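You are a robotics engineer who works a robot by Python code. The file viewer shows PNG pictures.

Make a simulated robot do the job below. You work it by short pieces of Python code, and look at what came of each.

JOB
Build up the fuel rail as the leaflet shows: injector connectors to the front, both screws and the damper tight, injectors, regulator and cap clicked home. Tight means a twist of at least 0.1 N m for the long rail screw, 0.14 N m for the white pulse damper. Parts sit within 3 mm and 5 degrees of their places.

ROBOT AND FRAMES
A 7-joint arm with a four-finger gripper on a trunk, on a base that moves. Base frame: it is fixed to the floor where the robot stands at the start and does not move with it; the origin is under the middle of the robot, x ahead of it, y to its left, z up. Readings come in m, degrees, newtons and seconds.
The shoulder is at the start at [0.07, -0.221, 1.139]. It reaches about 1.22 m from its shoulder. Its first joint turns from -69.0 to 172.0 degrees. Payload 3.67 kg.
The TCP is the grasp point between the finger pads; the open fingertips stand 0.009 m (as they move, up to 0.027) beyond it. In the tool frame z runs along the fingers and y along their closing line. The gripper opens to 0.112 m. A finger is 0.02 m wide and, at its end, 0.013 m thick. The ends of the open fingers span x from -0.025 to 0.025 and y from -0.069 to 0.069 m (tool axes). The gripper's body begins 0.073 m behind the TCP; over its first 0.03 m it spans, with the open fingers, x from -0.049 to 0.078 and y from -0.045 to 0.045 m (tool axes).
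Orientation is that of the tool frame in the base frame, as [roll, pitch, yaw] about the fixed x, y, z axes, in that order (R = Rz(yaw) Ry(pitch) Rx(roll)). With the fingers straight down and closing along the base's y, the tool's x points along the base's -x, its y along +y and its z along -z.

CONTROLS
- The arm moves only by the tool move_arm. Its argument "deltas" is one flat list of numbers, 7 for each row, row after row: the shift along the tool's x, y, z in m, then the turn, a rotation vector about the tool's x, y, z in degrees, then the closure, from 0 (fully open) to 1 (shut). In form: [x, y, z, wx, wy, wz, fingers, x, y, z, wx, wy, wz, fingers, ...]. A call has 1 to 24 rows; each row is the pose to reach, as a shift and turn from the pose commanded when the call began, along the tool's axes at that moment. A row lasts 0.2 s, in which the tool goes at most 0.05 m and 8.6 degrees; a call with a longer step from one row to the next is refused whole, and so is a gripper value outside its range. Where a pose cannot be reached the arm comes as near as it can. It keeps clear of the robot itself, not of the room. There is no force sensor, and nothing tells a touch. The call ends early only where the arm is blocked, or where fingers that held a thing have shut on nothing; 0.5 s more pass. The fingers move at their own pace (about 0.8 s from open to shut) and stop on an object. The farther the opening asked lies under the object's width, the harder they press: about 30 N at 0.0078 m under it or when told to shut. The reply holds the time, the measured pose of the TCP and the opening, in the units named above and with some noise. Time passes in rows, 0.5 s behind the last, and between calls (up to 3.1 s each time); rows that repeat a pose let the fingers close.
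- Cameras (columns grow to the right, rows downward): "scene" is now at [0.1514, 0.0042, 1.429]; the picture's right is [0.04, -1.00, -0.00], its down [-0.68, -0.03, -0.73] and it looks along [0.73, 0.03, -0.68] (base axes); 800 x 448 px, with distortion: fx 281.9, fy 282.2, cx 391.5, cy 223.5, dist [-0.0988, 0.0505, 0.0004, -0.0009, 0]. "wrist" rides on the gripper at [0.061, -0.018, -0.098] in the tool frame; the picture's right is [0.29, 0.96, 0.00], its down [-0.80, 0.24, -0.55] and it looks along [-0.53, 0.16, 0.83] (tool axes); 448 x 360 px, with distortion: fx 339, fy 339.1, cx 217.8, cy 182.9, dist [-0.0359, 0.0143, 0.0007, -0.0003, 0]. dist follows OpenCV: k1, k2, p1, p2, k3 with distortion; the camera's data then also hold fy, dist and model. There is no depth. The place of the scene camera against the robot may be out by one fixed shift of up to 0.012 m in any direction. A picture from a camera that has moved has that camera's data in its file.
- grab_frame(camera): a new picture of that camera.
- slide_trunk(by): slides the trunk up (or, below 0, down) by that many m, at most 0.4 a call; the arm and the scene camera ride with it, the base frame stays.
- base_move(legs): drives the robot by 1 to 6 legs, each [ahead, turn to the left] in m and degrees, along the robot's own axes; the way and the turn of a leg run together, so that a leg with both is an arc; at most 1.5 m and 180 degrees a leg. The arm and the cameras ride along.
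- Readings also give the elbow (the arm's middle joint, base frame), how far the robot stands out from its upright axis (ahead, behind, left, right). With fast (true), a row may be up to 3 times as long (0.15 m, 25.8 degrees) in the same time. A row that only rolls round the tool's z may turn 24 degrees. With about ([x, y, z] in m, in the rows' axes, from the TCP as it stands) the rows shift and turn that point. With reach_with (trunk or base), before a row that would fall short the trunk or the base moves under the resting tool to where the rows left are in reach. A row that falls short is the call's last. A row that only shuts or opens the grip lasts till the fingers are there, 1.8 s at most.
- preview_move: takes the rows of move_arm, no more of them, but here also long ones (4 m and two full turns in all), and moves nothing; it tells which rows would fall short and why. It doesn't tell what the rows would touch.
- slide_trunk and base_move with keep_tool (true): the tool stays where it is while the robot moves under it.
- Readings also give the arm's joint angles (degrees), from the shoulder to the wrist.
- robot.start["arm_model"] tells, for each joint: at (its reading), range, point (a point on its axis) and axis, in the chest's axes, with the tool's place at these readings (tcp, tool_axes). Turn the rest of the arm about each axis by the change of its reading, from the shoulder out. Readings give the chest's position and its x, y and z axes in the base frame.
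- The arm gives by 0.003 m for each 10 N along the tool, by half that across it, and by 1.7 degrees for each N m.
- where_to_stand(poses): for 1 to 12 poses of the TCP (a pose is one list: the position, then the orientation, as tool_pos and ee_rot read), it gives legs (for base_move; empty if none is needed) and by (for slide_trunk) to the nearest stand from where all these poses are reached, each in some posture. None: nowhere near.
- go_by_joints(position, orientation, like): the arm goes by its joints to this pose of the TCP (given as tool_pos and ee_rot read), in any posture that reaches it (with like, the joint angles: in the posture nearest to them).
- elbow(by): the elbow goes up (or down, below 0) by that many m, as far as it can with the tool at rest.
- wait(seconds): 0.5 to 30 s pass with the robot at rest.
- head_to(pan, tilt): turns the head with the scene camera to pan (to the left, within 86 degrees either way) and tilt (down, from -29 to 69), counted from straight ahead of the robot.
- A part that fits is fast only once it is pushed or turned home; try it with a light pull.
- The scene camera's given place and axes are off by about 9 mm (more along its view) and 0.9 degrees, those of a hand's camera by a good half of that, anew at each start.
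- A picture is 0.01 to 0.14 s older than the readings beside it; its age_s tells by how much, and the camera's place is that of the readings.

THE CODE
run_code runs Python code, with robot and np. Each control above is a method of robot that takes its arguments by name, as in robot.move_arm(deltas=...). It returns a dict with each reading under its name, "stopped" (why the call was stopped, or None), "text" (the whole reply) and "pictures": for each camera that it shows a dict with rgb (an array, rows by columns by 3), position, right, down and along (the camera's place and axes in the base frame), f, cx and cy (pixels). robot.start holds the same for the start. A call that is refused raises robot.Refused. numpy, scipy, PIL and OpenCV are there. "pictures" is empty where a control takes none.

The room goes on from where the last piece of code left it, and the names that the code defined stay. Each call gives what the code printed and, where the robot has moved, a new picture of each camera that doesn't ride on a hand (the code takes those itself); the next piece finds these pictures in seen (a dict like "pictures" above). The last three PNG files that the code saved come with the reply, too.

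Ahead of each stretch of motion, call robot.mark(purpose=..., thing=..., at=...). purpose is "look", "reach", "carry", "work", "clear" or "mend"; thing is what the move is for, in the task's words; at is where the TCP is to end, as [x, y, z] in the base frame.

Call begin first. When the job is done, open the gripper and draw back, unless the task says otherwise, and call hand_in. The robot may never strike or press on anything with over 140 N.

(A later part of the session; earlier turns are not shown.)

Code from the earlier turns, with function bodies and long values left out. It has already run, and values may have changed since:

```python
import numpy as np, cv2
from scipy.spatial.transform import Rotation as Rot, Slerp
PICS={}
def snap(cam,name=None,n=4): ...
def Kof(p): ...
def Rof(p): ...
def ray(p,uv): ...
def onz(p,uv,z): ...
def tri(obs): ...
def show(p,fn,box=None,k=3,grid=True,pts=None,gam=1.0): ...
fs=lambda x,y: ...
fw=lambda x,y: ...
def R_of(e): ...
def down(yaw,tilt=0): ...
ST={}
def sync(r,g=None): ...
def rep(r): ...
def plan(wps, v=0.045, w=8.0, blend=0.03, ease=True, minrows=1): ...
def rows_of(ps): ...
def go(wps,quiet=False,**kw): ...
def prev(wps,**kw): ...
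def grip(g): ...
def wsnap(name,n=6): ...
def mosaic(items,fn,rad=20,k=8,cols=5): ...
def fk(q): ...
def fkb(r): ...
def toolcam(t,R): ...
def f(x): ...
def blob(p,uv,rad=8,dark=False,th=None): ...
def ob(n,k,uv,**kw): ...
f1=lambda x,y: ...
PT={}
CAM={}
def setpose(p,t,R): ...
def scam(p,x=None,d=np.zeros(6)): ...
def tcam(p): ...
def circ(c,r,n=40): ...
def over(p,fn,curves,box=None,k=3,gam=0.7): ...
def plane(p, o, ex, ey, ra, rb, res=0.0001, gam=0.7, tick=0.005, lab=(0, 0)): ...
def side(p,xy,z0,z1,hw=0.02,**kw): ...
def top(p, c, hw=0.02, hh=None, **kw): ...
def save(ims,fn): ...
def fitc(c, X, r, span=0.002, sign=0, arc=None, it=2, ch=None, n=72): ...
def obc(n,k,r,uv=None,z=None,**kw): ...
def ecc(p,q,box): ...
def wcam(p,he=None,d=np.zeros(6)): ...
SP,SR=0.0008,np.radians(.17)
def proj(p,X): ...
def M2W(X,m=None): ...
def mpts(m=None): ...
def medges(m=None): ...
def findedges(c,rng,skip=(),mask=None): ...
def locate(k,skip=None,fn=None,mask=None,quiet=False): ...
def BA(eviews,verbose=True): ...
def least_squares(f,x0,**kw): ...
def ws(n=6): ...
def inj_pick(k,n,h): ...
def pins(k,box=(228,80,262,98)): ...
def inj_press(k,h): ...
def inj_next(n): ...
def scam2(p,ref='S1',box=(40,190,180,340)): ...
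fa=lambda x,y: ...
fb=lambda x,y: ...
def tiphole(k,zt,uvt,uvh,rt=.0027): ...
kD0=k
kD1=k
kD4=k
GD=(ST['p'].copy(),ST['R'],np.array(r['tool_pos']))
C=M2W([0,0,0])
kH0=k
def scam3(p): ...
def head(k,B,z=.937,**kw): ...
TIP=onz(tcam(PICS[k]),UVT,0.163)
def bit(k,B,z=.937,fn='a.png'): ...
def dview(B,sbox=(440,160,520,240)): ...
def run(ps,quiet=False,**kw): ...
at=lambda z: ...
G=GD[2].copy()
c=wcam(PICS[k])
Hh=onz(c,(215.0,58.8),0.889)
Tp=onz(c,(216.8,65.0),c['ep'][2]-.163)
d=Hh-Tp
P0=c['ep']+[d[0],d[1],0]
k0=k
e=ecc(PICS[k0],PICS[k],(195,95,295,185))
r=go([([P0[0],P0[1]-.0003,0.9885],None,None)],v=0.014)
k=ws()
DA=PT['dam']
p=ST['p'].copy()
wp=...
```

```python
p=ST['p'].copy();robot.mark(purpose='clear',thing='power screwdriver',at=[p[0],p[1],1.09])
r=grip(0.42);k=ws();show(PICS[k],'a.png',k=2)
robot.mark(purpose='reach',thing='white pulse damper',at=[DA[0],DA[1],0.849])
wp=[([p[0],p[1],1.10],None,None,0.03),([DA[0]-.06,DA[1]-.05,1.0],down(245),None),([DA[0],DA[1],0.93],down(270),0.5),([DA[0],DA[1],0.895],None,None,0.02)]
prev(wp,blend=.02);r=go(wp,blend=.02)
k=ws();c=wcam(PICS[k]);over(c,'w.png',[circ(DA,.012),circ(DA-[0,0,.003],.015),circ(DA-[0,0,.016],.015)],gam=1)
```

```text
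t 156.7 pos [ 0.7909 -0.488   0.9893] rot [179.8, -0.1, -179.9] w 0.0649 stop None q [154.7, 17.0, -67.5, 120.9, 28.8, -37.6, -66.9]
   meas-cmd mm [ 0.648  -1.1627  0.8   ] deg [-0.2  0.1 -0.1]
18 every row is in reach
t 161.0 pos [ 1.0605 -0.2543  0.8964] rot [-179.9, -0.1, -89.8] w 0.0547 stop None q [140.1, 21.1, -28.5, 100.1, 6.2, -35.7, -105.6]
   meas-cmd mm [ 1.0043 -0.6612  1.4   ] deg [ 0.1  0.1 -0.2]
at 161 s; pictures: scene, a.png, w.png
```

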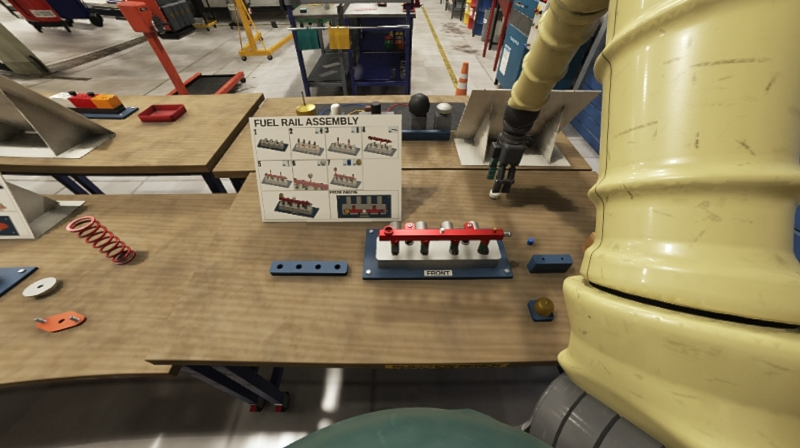

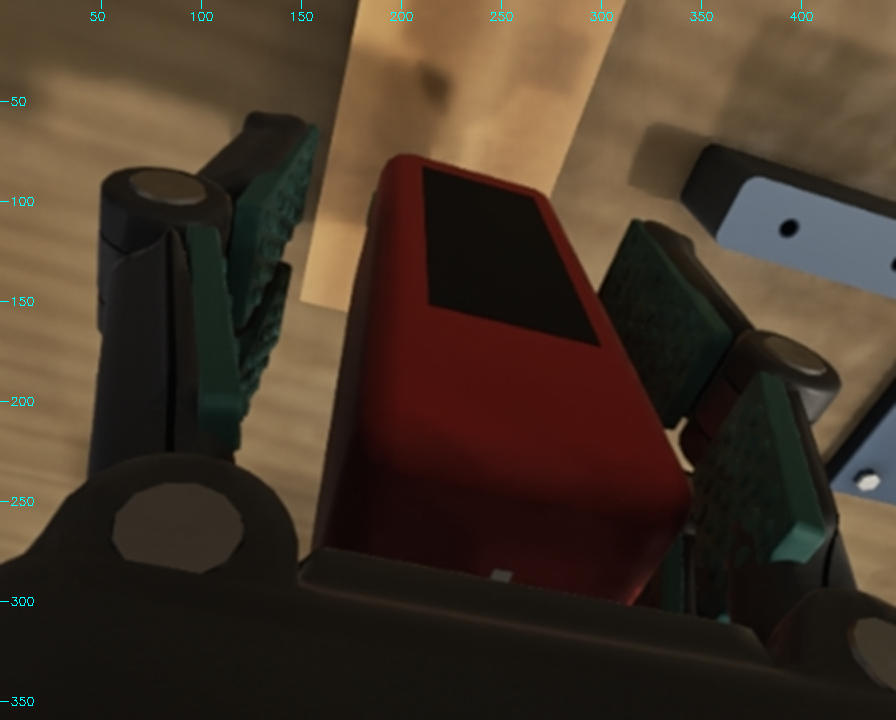

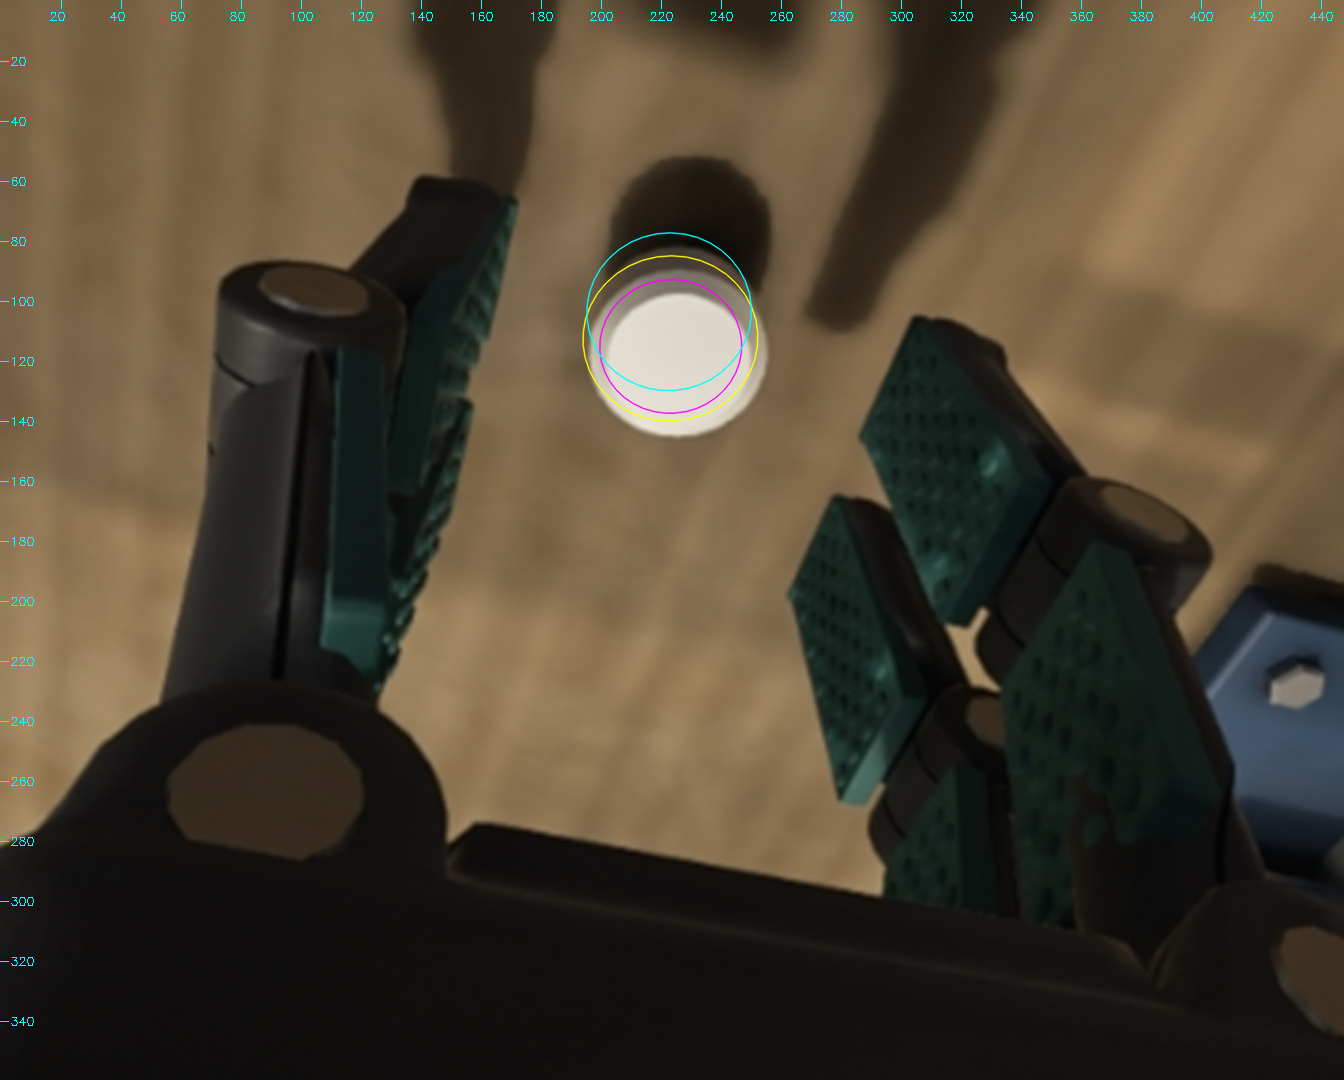

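```python
X,rr,q=fitc(c,onz(c,fw(680,360),DA[2]),.012,sign=-1,span=.001,it=3,arc=(150,390));print(X,rr,q)
uv=proj(c,X);o=[(c,uv)]
for kk in(kD0,kH0):
    Y,r2,q2=fitc(CAM[kk],DA+[0,0,.001],.0122,sign=0,span=.001,it=2,arc=(-100,40));print(Y,r2,q2)
    o.append((CAM[kk],proj(CAM[kk],DA+[0,-.0005,.001])))
Y,e=tri(o+[(c,uv)]*3);print(Y,e,proj(c,PT['bBR']),fw(1297,689))
DA=onz(c,uv,Y[2]);print(DA);ST['p']=(c['ep']*3+ST['p'])/4
r=go([([DA[0],DA[1],0.87],None,0.55),([DA[0],DA[1],0.8495],None,0.6)],v=0.015,blend=.01)
k=ws();T=tcam(PICS[k]);over(T,'w.png',[circ([0,0,.0065],.012),circ([0,0,.0095],.015),circ([0,0,.0225],.015)],gam=1)
```

```text
[ 1.0574 -0.2515  0.8416] 0.012235775501723892 1.0
[ 1.058  -0.2534  0.8426] 0.014284174764066954 0.7777777777777778
[ 1.0602 -0.2541  0.8426] 0.012535921477221617 0.6111111111111112
[ 1.0578 -0.253   0.8449] [0.0002 0.0005 0.0004 0.0002 0.0002 0.0002] [432.1854 227.442 ] (432.0, 229.33333333333334)
[ 1.0579 -0.2528  0.8449]
t 162.8 pos [ 1.058  -0.2523  0.8495] rot [179.9, 0.2, -89.9] w 0.0435 stop None q [136.3, 22.6, -27.0, 100.1, 7.2, -32.3, -106.4]
   meas-cmd mm [0.0577 0.5386 0.    ] deg [-0.1 -0.2 -0.1]
at 163 s; pictures: scene, w.png
```

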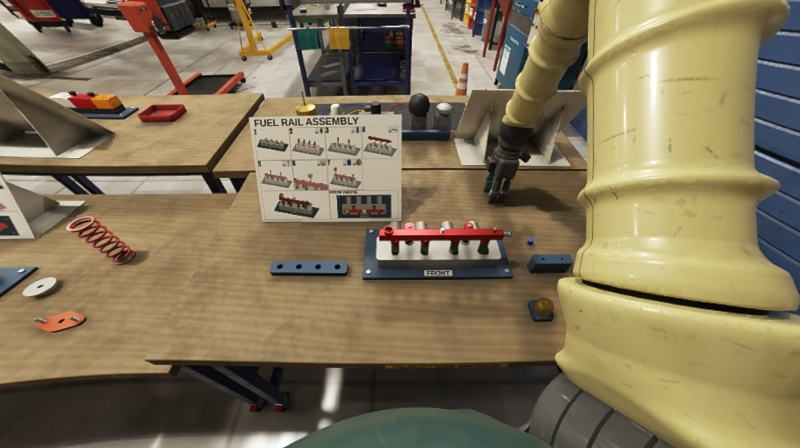

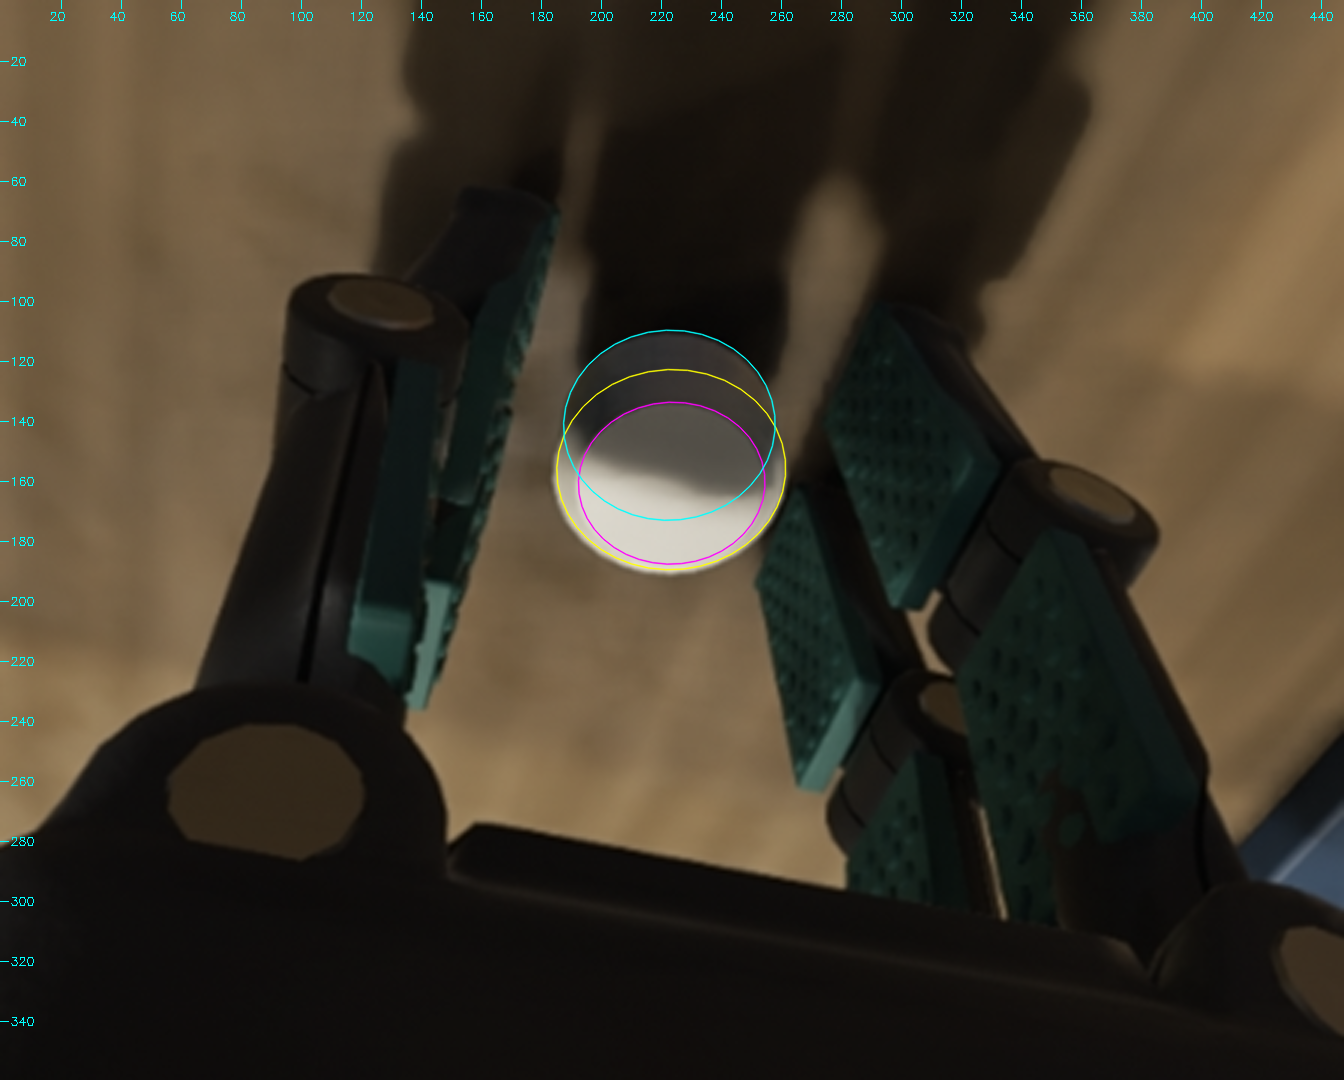

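```python
o=[]
for kk in(kD0,kH0,'W88','W87'):
    Y,r2,q2=fitc(CAM[kk],C+[0,0,.0835],.004,sign=-1,span=.001,it=2,ch=[0,0,1]);print(Y,r2,q2);o.append((CAM[kk],proj(CAM[kk],Y)))
print(tri(o),C)
r=grip(1.0);k=ws();kM0=k;T=tcam(PICS[k]);over(T,'a.png',[circ([0,0,.0065],.012),circ([0,0,.0095],.015),circ([0,0,.0225],.015)],box=(160,80,300,210),k=6,gam=.7)
assert .026<r['grip_width']<.032
robot.mark(purpose='carry',thing='white pulse damper',at=[C[0],C[1],0.98])
p=ST['p'].copy()
wp=[([p[0]-.005,p[1]+.005,0.91],None,None,0.03),([0.93,-0.15,1.02],down(305),None),([C[0],C[1],1.02],down(340),None),([C[0],C[1],0.992],None,None,0.012)]
prev(wp,blend=.03);r=go(wp,blend=.03);print(r['text'])
k=ws();c=locate(k,fn='w.png');print(C-c['ep'])
s=snap('scene',None,6);show(s,'s.png',(400,180,490,260),11,gam=.6)
```

```text
[ 0.8002 -0.0402  0.9529] 0.004038298686896754 1.0
[ 0.8001 -0.0402  0.9529] 0.004083936319061731 1.0
[ 0.8003 -0.0403  0.9529] 0.004093126066494773 1.0
[ 0.8003 -0.0404  0.9529] 0.004096377198301707 1.0
(array([ 0.8002, -0.0403,  0.953 ]), array([0.0001, 0.0002, 0.0001, 0.0001])) [ 0.8006 -0.0405  0.8694]
t 163.4 pos [ 1.0584 -0.2528  0.8499] rot [179.9, 0.2, -89.9] w 0.0282 stop None q [136.2, 22.6, -27.0, 99.9, 7.2, -32.4, -106.4]
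   meas-cmd mm [0.4577 0.0386 0.4   ] deg [-0.1 -0.2 -0.1]
14 every row is in reach
t 166.6 pos [ 0.8001 -0.0412  0.9916] rot [-180.0, 0.1, -20.1] w 0.0282 stop None q [164.6, 9.5, -9.7, 136.3, -14.0, -27.7, -135.1]
   meas-cmd mm [-0.4774 -0.7008 -0.4   ] deg [ 0.  -0.1  0.1]
t: 166.6
tool_pos: [0.8001, -0.0412, 0.9916]
ee_rot: [-180.0, 0.1, -20.1]
grip_width: 0.0282
joint angles: [164.6, 9.5, -9.7, 136.3, -14.0, -27.7, -135.1]
elbow: [0.5676, -0.1394, 1.6232]
joints allow a turn about the tool's z of: [120.0, -90.0]
trunk travel left (down, up): [-0.587, 0.253]
robot x, y, heading: [0.22, 0.0449, 24.2]
stands out: [0.575, 0.28, 0.3, 0.386]
chest position: [0.2184, 0.0444, 1.139]
chest axes: [[0.9114, 0.4116, -0.0002], [-0.4116, 0.9114, 0.0006], [0.0004, -0.0004, 1.0]]
head pan, tilt: [-24.0, 47.1]
W100 n 5 / 6 {'b': 4, 'f': 1} rms 0.21 TCP [ 0.8013 -0.0412  0.9916] rot [-179.95   -0.05  -20.14] est-read [ 1.2 -0.  -0. ] est-cmd [ 0.7 -0.7 -0.4]
[-0.0007  0.0007 -0.1222]
at 167 s; pictures: scene, a.png, w.png, s.png
```

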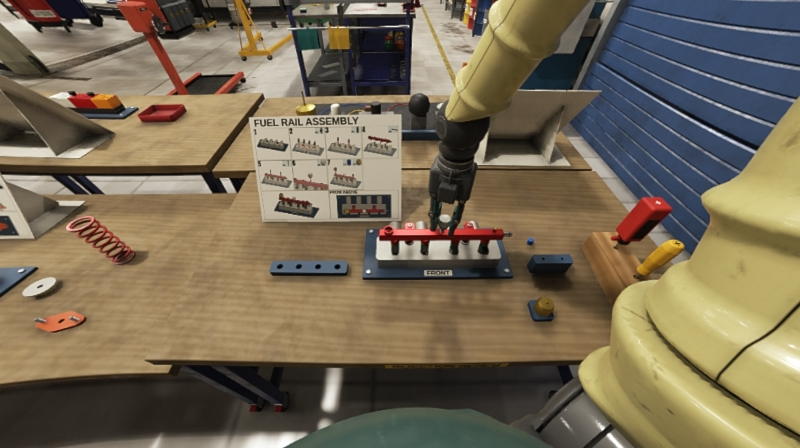

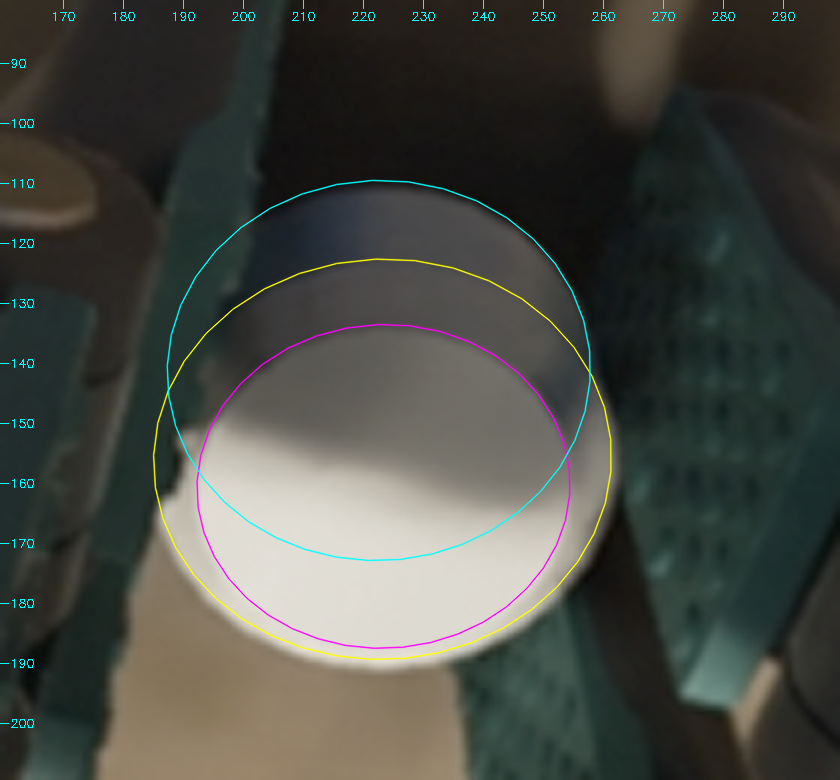

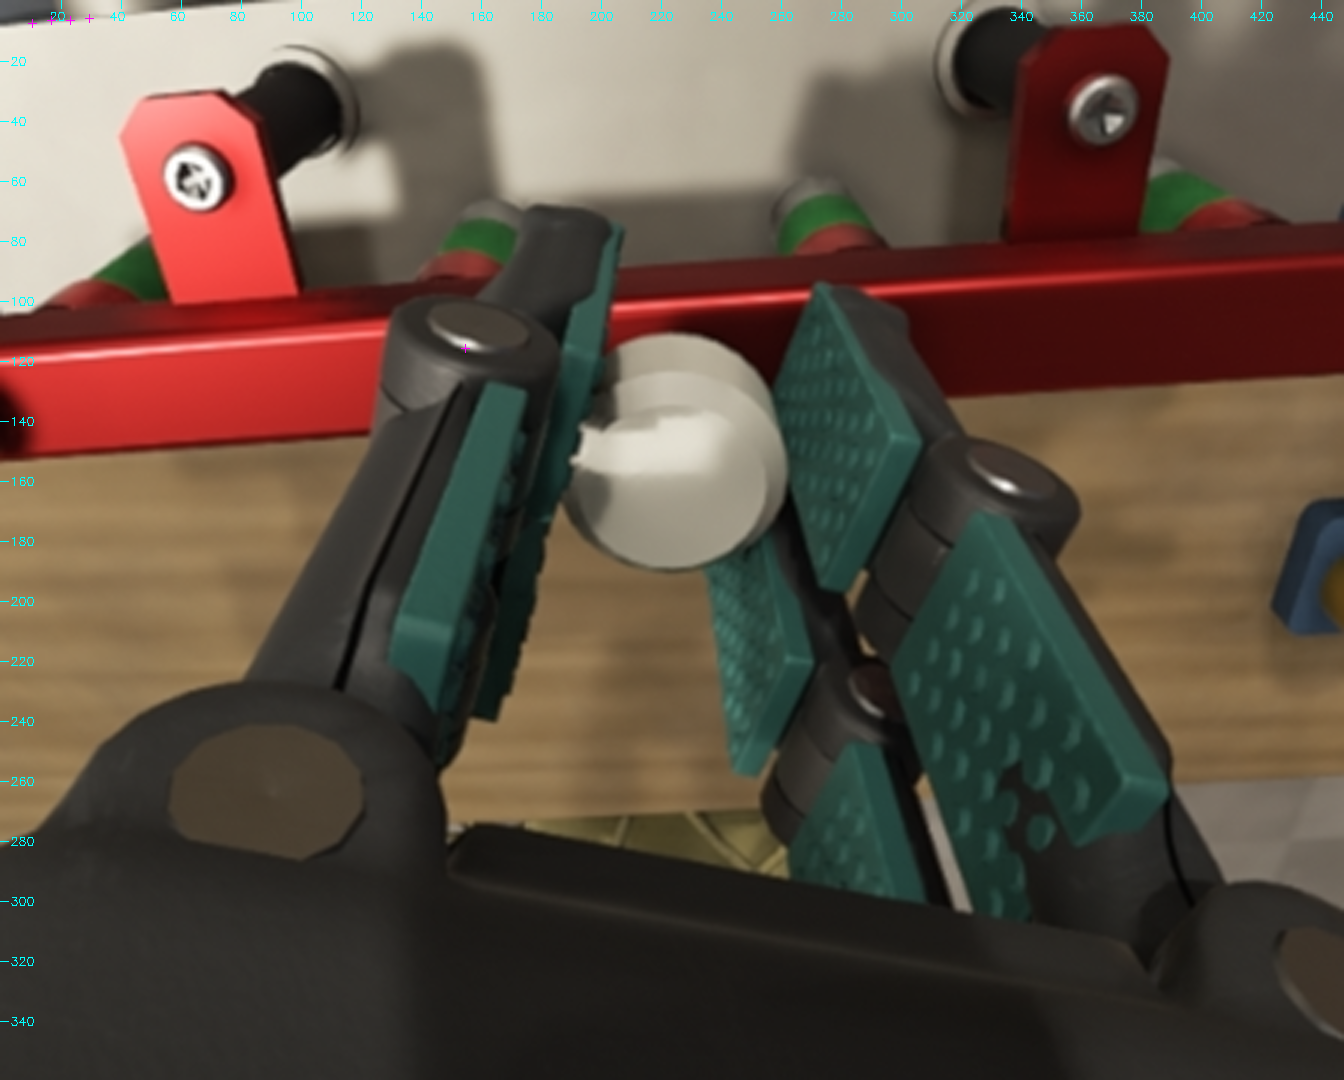

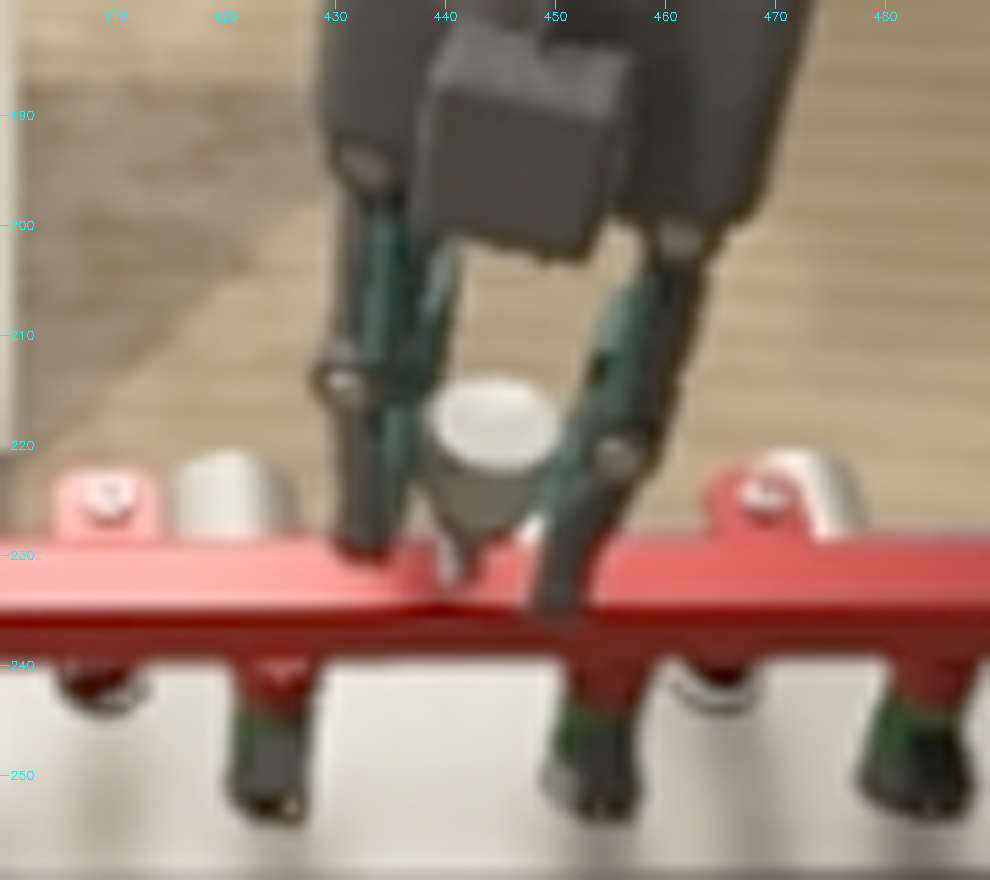

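```python
STUD=np.array([0.8002,-0.0403,0.953]);HD=[np.array([0.8321,0.0316,0.9325]),np.array([0.8326,-0.1123,0.9325])]
def locpts(k,obs,quiet=False):
    p=PICS[k];sc=np.r_[[SP]*3,[SR]*3];X=np.array([o[0] for o in obs]);uv=np.array([o[1] for o in obs])
    s=least_squares(lambda x:np.r_[x,(proj(wcam(p,None,x*sc),X)-uv).ravel()/.4],np.zeros(6));c=wcam(p,None,s.x*sc);CAM[k]=c
    if not quiet: print(k,'TCP',c['ep'],c['eR'].as_euler('xyz',degrees=True).round(2),'res',(s.fun[6:]*.4).round(2),'est-read',((c['ep']-c['tp'])*1e3).round(1),'est-cmd',((c['ep']-c['cp'])*1e3).round(1))
    return c
def locheads(k):
    c=wcam(PICS[k]);obs=[]
    for H in HD:
        X,rr,q=fitc(c,H,.0048,sign=-1,span=.002,it=4,ch=[-.5,0,1]);print('  head',X,rr,q)
        if q>.4: obs.append((H,proj(c,X)))
    return locpts(k,obs)
c=locheads(k);print(STUD-c['ep']);save([top(c,H,.01,res=.00005) for H in HD],'a.png')
T=tcam(PICS[k]);print(fitc(T,[0,0,.0065],.012,span=.0008,it=2,arc=(90,270)))
def roll(total,step=20,z=None,dz=0):
    n=int(np.ceil(abs(total)/step));p=ST['p'].copy()
    if z is not None: p[2]=z
    return [(p+[0,0,dz*i/n],ST['R']*Rot.from_euler('z',total*i/n,degrees=True),ST['g']) for i in range(1,n+1)]
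for tot in(320,):
    print(robot.preview_move(deltas=rows_of(roll(tot,z=0.978)))['text'])
```

```text
head [0.8308 0.032  0.9325] 0.0044637942009264995 0.9722222222222222
  head [ 0.832  -0.111   0.9325] 0.004994480934322896 0.7361111111111112
W100 TCP [ 0.8011 -0.0418  0.9924] [179.96  -0.05 -20.27] res [-0.12 -0.16  0.14  0.15] est-read [ 1.  -0.6  0.8] est-cmd [ 0.5 -1.3  0.4]
[-0.0009  0.0015 -0.0394]
(array([-0.0005,  0.0002,  0.0065]), np.float64(0.012124687025562278), np.float64(0.9305555555555556))
would fall short: row 10, 11, 12, 13 (row 10: joint 7 at its end (1 is at the shoulder); short by 0.0 m and 65.0 degrees; another posture of the arm reaches the last pose; with reach_with the robot looks for a place from which the rows are in reach)
at 167 s; pictures: scene, a.png
```

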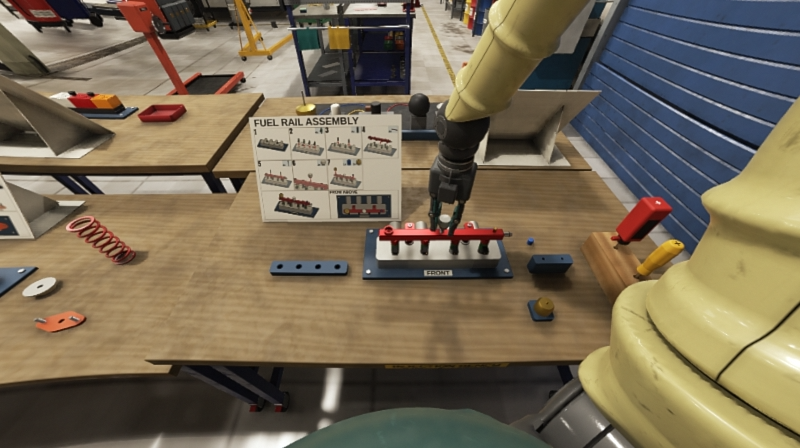

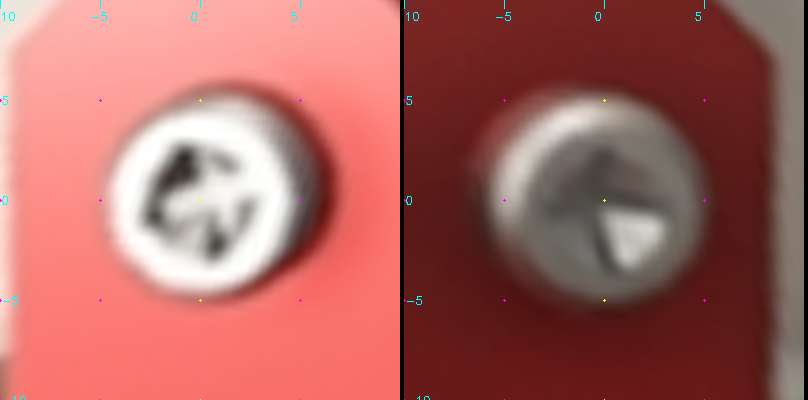

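```python
def rows_of(ps):
    Ri=ST['R'].inv();d=[];last=np.zeros(3)
    for p,R,g in ps:
        v=(Ri*R).as_rotvec(degrees=True);n=np.linalg.norm(v)
        if n>1e-6:
            v2=v*(n-360)/n
            if np.linalg.norm(v2-last)<np.linalg.norm(v-last): v=v2
        last=v;d+=list(Ri.apply(p-ST['p']))+list(v)+[g]
    return [float(x) for x in d]
for tot in(280,300,320): print(tot,robot.preview_move(deltas=rows_of(roll(tot,z=0.978)))['text'])
ST['p']=np.array([0.8011,-0.0414,0.9921]);k0=k
r=go([([STUD[0],STUD[1],0.988],None,None),([STUD[0],STUD[1],0.977],None,None)],v=0.003,blend=0)
k=ws();c=locheads(k);print(STUD-c['ep'],fitc(tcam(PICS[k]),[0,0,.0065],.012,span=.0008,it=2,arc=(90,270)));show(PICS[k],'w.png')
```

```text
280 every row is in reach
300 every row is in reach
320 every row is in reach
t 168.2 pos [ 0.7981 -0.0398  0.9796] rot [179.9, 0.1, -20.1] w 0.0282 stop None q [163.2, 9.4, -9.5, 136.6, -14.3, -26.0, -134.6]
   meas-cmd mm [-2.1  0.5  2.6] deg [-0.1 -0.1  0.1]
  head [0.8303 0.0311 0.9325] 0.004456223157608474 0.9722222222222222
  head [ 0.8313 -0.1114  0.9325] 0.005073465622123916 0.8333333333333334
W101 TCP [ 0.7997 -0.0398  0.9809] [179.95  -0.11 -20.25] res [-0.19 -0.13  0.18  0.13] est-read [ 1.6 -0.   1.3] est-cmd [-0.5  0.5  3.9]
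[ 0.0005 -0.0005 -0.0279] (array([-0.0003,  0.0001,  0.0065]), np.float64(0.012111348789357964), np.float64(0.9444444444444444))
at 168 s; pictures: scene, w.png
```

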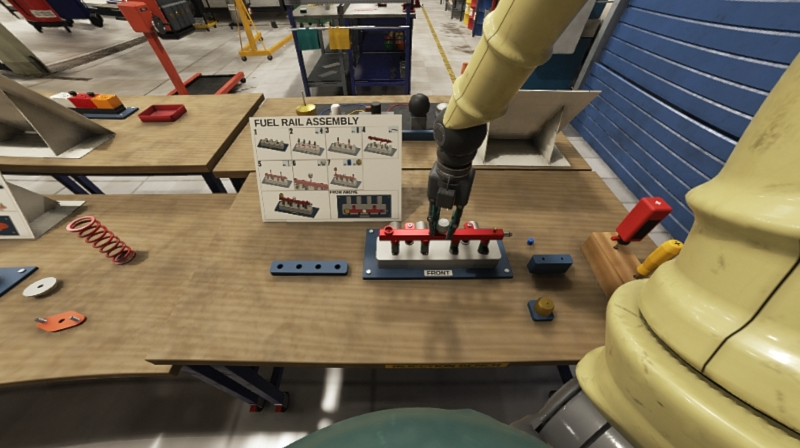

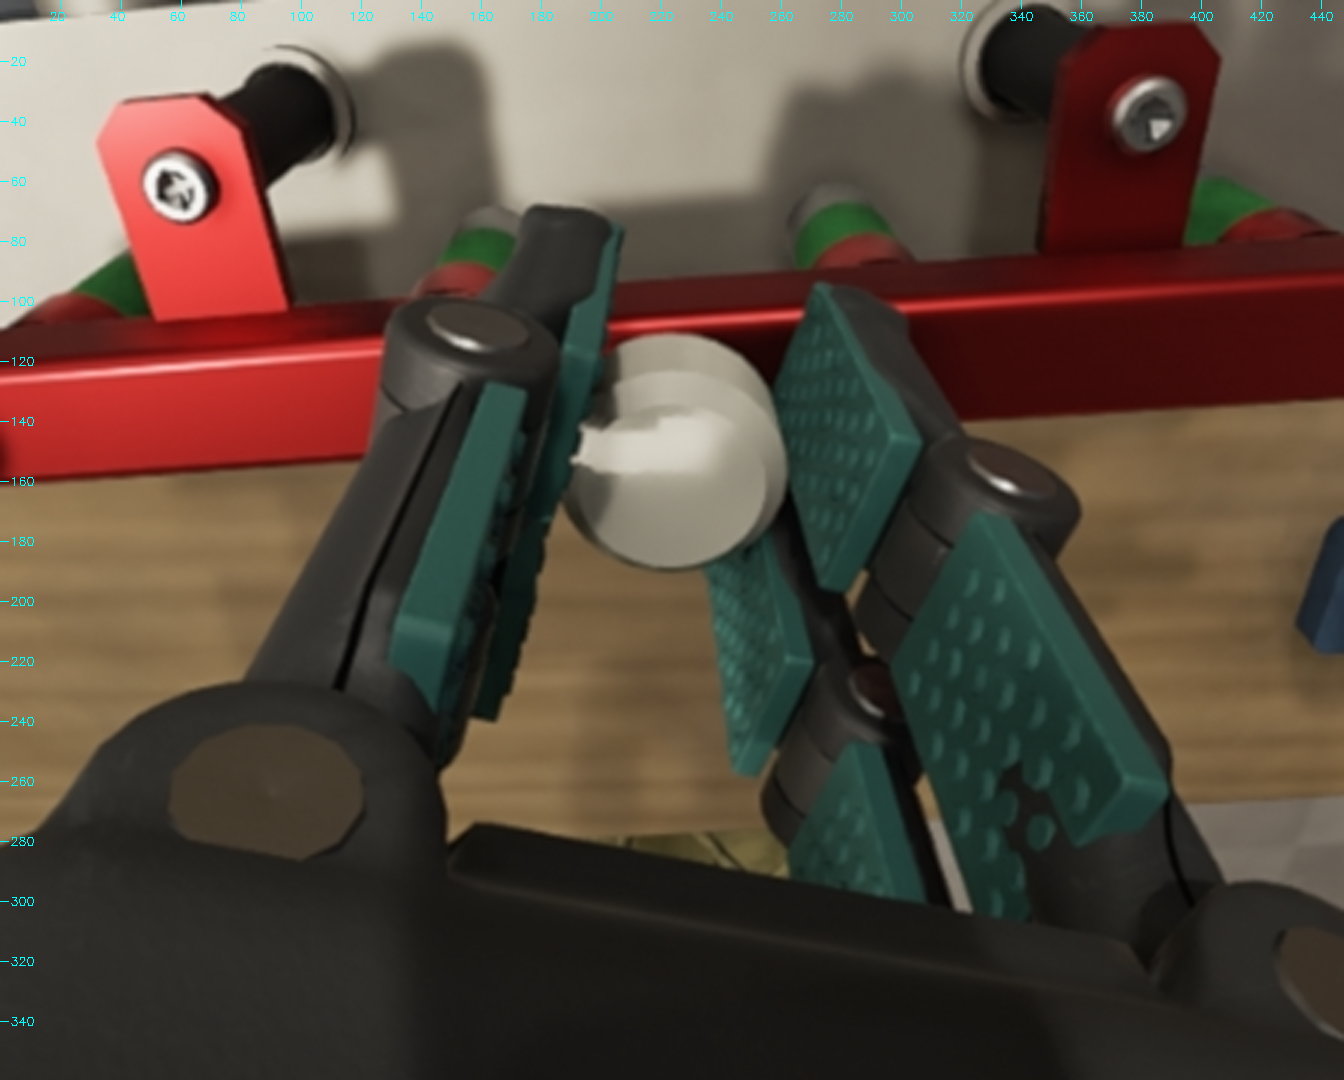

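```python
robot.mark(purpose='work',thing='white pulse damper',at=[STUD[0],STUD[1],0.975])
ST['g']=0.79
r=run(roll(160,dz=-0.001));k=ws();c=locate(k,fn='a.png');print(fitc(tcam(PICS[k]),[0,0,.0065],.012,span=.001,it=2,arc=(90,270)))
lag=-(ST['R'].inv()*R_of(r['ee_rot'])).as_rotvec(degrees=True)[2];print('lag',lag)
if lag<0.3:
    print(robot.preview_move(deltas=rows_of(roll(160)))['text'])
    r=run(roll(160,dz=-0.001));k=ws();c=locheads(k);show(PICS[k],'w.png');print(fitc(tcam(PICS[k]),[0,0,.0065],.012,span=.001,it=2,arc=(90,270)));print(r['text'])
```

```text
t 170.3 pos [ 0.7997 -0.0414  0.9797] rot [180.0, 0.2, -179.7] w 0.0275 stop None q [156.1, -14.7, -22.8, 136.6, 43.0, -33.2, -30.1]
   meas-cmd mm [-0.5 -1.1  3.7] deg [-0.  -0.2 -0.3]
W102 n 87 / 88 {'b': 15, 'e': 5, 'f': 44, 'l': 23} rms 0.12 TCP [ 0.7996 -0.0402  0.9795] rot [ 179.88    0.2  -179.61] est-read [-0.1  1.2 -0.2] est-cmd [-0.6  0.1  3.5]
(array([-0.0011,  0.0003,  0.0065]), np.float64(0.012082595655023903), np.float64(0.8333333333333334))
lag 0.2999996953822411
every row is in reach
t 172.3 pos [ 0.7993 -0.0398  0.9782] rot [179.9, -0.2, 20.3] w 0.0275 stop None q [156.2, -14.3, -22.3, 136.8, 42.4, -32.3, 130.5]
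   meas-cmd mm [-0.9  0.5  3.2] deg [-0.1  0.2 -0.3]
Traceback (most recent call last):
  File "code85", line 10, in locheads
    X,rr,q=fitc(c,H,.0048,sign=-1,span=.002,it=4,ch=[-.5,0,1]);print('  head',X,rr,q)
           ~~~~^^^^^^^^^^^^^^^^^^^^^^^^^^^^^^^^^^^^^^^^^^^^^^^
  File "code16", line 17, in fitc
    s=least_squares(lambda x:(np.linalg.norm(pts-x[:2],axis=1)-x[2])*1000,[X[0],X[1],r],loss='cauchy',f_scale=0.15,x_scale=1e-3)
  File "code21", line 5, in least_squares
    return _ls(f,x0,**kw)
  File "code16", line 17, in <lambda>
    s=least_squares(lambda x:(np.linalg.norm(pts-x[:2],axis=1)-x[2])*1000,[X[0],X[1],r],loss='cauchy',f_scale=0.15,x_scale=1e-3)
                                             ~~~^~~~~~
ValueError: operands could not be broadcast together with shapes (0,) (2,)
at 172 s; pictures: scene, a.png
```

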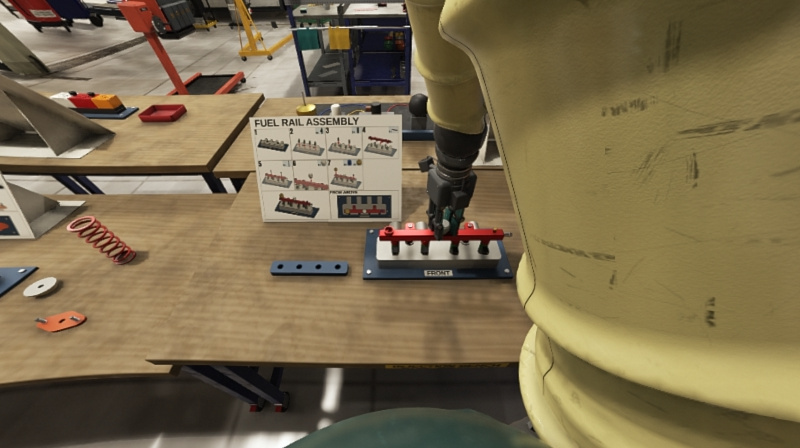

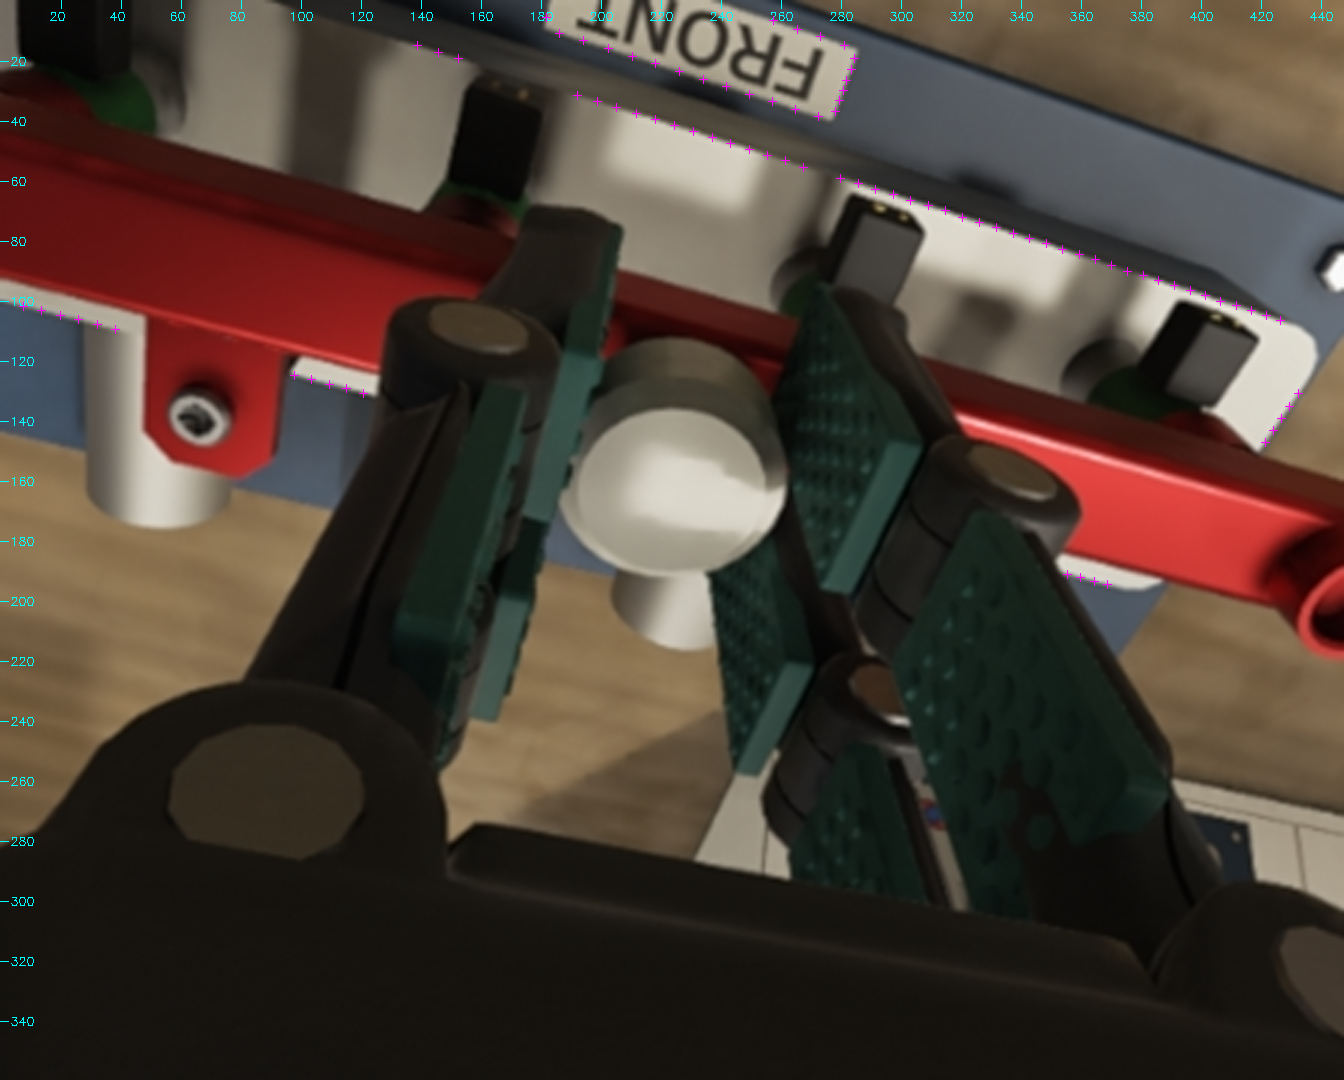

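```python
def locheads(k):
    c=wcam(PICS[k]);obs=[]
    for H in HD:
        u=proj(c,H)
        if not(12<u[0]<436 and 12<u[1]<250): continue
        X,rr,q=fitc(c,H,.0048,sign=-1,span=.002,it=4,ch=[-.5,0,1]);print('  head',X,rr,q)
        if q>.4: obs.append((H,proj(c,X)))
    return locpts(k,obs) if obs else c
k1=k;print(r['text'])
r=robot.wait(seconds=0.5);ST['r']=r;rep(r);k=ws();c=locate(k,fn='w.png');print(fitc(tcam(PICS[k]),[0,0,.0065],.012,span=.001,it=3,arc=(90,270)));print(ecc(PICS[k1],PICS[k],(0,0,120,200)),ecc(PICS[k1],PICS[k],(340,0,448,140)));locheads(k)
```

```text
t: 172.3
tool_pos: [0.7993, -0.0398, 0.9782]
ee_rot: [179.9, -0.2, 20.3]
grip_width: 0.0275
joint angles: [156.2, -14.3, -22.3, 136.8, 42.4, -32.3, 130.5]
elbow: [0.5395, 0.0734, 1.5896]
joints allow a turn about the tool's z of: [0.0, -360.0]
trunk travel left (down, up): [-0.587, 0.253]
robot x, y, heading: [0.2201, 0.0449, 24.2]
stands out: [0.582, 0.28, 0.3, 0.388]
chest position: [0.2185, 0.0468, 1.1391]
chest axes: [[0.9112, 0.4119, 0.0], [-0.4119, 0.9112, 0.0002], [0.0, -0.0002, 1.0]]
head pan, tilt: [-24.0, 47.1]
t 172.8 pos [ 0.7993 -0.0398  0.9782] rot [179.8, -0.2, 20.3] w 0.0275 stop None q [156.2, -14.3, -22.3, 136.8, 42.4, -32.3, 130.5]
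   meas-cmd mm [-0.9  0.5  3.2] deg [-0.2  0.2 -0.3]
W104 n 41 / 41 {'b': 28, 'e': 8, 'f': 5} rms 0.19 TCP [ 0.8004 -0.0399  0.978 ] rot [179.74  -0.34  20.31] est-read [ 1.1 -0.1 -0.2] est-cmd [0.2 0.4 3. ]
(array([-0.0013,  0.0003,  0.0065]), np.float64(0.01211079653938453), np.float64(0.9444444444444444))
(array([-0.3164,  1.5025], dtype=float32), 0.98) (array([ 0.3414, -1.4626], dtype=float32), 0.992)
  head [ 0.8316 -0.1113  0.9325] 0.005249208753983677 0.7777777777777778
W104 TCP [ 0.8002 -0.0404  0.9784] [179.69  -0.28  20.32] res [ 0.07 -0.01] est-read [ 0.9 -0.6  0.2] est-cmd [ 0.  -0.1  3.4]
at 173 s; pictures: scene, w.png
```

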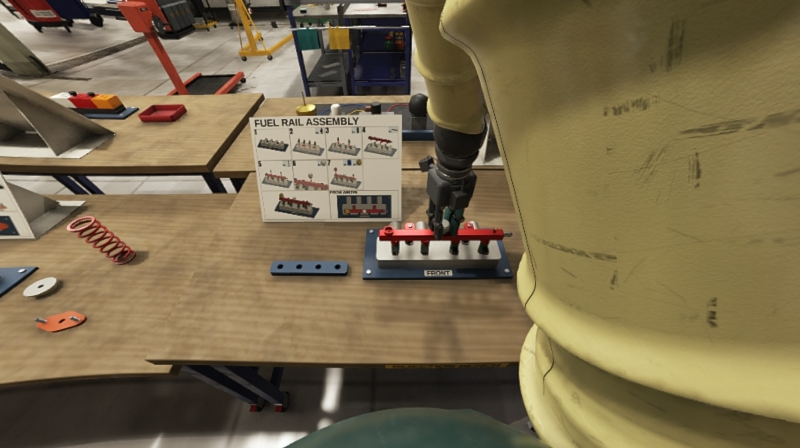

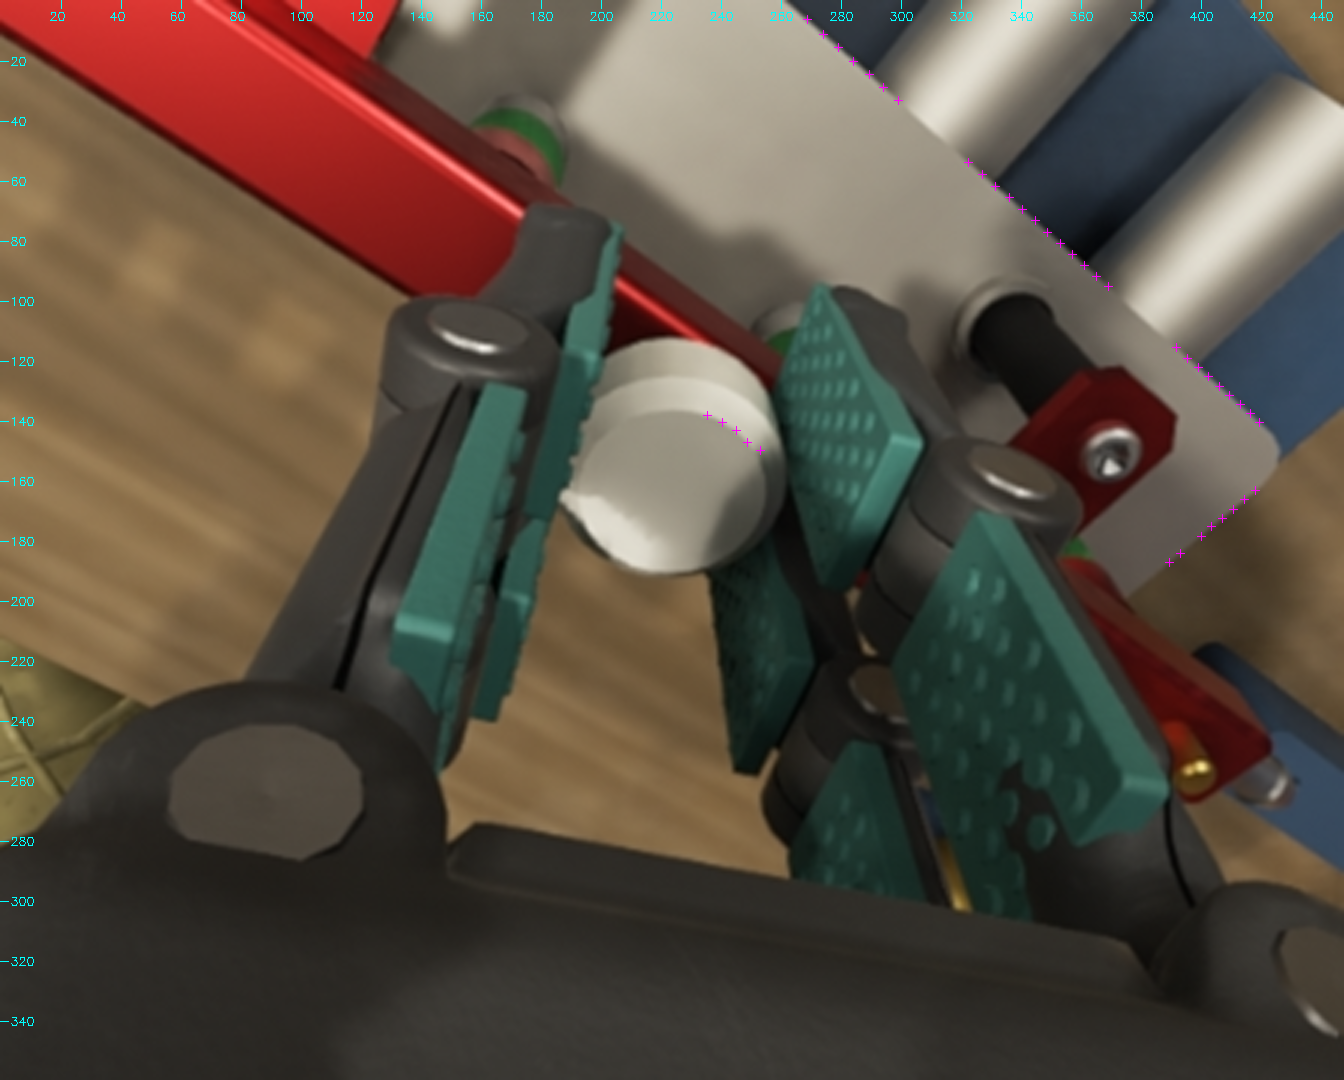

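```python
def dstate():
    k=ws();c=locate(k);X,rr,q=fitc(tcam(PICS[k]),[0,0,.0042],.0119,span=.0012,it=3,arc=(90,270));o,d=ray(tcam(PICS[k]),proj(tcam(PICS[k]),X));zt=(o-d*o[0]/d[0])[2]
    lag=-(ST['R'].inv()*R_of(ST['r']['ee_rot'])).as_rotvec(degrees=True)[2];print('  top in hand',X,round(rr,5),round(q,2),'damper top z',round(c['ep'][2]-zt,4),'lag',round(lag,2));return k,lag
p=np.array([STUD[0],STUD[1],0.978])
r=run([(p,ST['R'],0.62)]);k,lag=dstate();show(PICS[k],'a.png')
r=run(roll(-330,step=23.6));k,lag=dstate()
r=grip(0.79);k,lag=dstate()
print(robot.preview_move(deltas=rows_of(roll(330,z=0.976)))['text'])
r=run(roll(110,dz=-0.0025));k,lag=dstate()
for i in range(2):
    if lag<0.6: r=run(roll(110,dz=-0.0007));k,lag=dstate()
show(PICS[k],'w.png')
```

```text
t 173.6 pos [ 0.7987 -0.0402  0.9804] rot [-180.0, 0.0, 20.0] w 0.0425 stop None q [156.3, -14.5, -22.5, 136.7, 42.3, -32.8, 130.8]
   meas-cmd mm [-1.5  0.1  2.4] deg [0. 0. 0.]
W105 n 36 / 40 {'b': 26, 'e': 7, 'f': 3} rms 0.15 TCP [ 0.7996 -0.0399  0.9799] rot [179.99  -0.14  19.99] est-read [ 0.9  0.3 -0.5] est-cmd [-0.6  0.4  1.9]
  top in hand [ 0.0023 -0.0017  0.0042] 0.01331 0.83 damper top z 0.9715 lag -0.0
t 176.9 pos [ 0.7992 -0.0396  0.9793] rot [-179.9, 0.0, -9.7] w 0.0425 stop None q [161.9, 50.8, 12.7, 136.8, -68.6, -57.6, -94.6]
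   meas-cmd mm [-1.   0.7  1.3] deg [ 0.1 -0.  -0.3]
W106 n 15 / 16 {'b': 13, 'f': 2} rms 0.20 TCP [ 0.8009 -0.0396  0.9794] rot [-179.86   -0.21   -9.74] est-read [1.7 0.  0.1] est-cmd [0.7 0.7 1.4]
  top in hand [-0.0005 -0.0009  0.0042] 0.01196 0.99 damper top z 0.9762 lag 0.3
t 177.6 pos [ 0.7989 -0.0381  0.9785] rot [-179.9, -0.1, -9.7] w 0.0279 stop None q [161.8, 50.6, 12.8, 136.8, -68.7, -57.4, -94.6]
   meas-cmd mm [-1.3  2.2  0.5] deg [ 0.1  0.1 -0.3]
W107 n 12 / 12 {'b': 11, 'f': 1} rms 0.15 TCP [ 0.8002 -0.0381  0.9786] rot [-179.86   -0.26   -9.65] est-read [1.3 0.  0.1] est-cmd [-0.   2.2  0.6]
  top in hand [ 0.     -0.0001  0.0042] 0.01195 1.0 damper top z 0.9744 lag 0.3
every row is in reach
t 179.3 pos [ 0.8015 -0.0401  0.9767] rot [-179.9, 0.3, -120.0] w 0.0279 stop None q [164.7, 29.2, -0.1, 136.6, -50.7, -37.2, -0.1]
   meas-cmd mm [1.3 0.2 1.2] deg [ 0.1 -0.3  0. ]
W108 n 54 / 61 {'b': 18, 'e': 6, 'f': 10, 'l': 20} rms 0.33 TCP [ 0.8001 -0.0401  0.9766] rot [-179.87    0.2  -119.61] est-read [-1.4  0.  -0.1] est-cmd [-0.1  0.2  1.1]
  top in hand [-0.0015  0.0003  0.0042] 0.01145 0.6 damper top z 0.975 lag -0.0
t 180.8 pos [ 0.8005 -0.0407  0.9775] rot [179.6, 0.0, 130.0] w 0.0279 stop None q [162.3, 6.5, -11.0, 136.7, -6.4, -24.5, 67.6]
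   meas-cmd mm [ 0.3 -0.4  2.7] deg [-0.4  0.   0. ]
W109 n 80 / 84 {'b': 21, 'e': 4, 'f': 31, 'l': 24} rms 0.20 TCP [ 0.7998 -0.0396  0.9768] rot [179.6    0.04 130.63] est-read [-0.7  1.1 -0.7] est-cmd [-0.4  0.7  2. ]
  top in hand [-0.0002  0.0001  0.0042] 0.01198 0.79 damper top z 0.9731 lag -0.0
t 182.4 pos [ 0.7996 -0.0404  0.9761] rot [179.8, 0.0, 20.1] w 0.0279 stop None q [156.3, -13.6, -21.9, 136.7, 41.2, -31.7, 131.8]
   meas-cmd mm [-0.6 -0.1  2. ] deg [-0.2  0.  -0.1]
W110 n 19 / 40 {'b': 10, 'e': 8, 'f': 1} rms 0.39 TCP [ 0.802  -0.0389  0.9758] rot [179.91  -0.34  20.62] est-read [ 2.4  1.5 -0.3] est-cmd [1.8 1.4 1.7]
  top in hand [-0.0005  0.0002  0.0042] 0.01205 0.94 damper top z 0.9725 lag 0.1
at 182 s; pictures: scene, a.png, w.png
```

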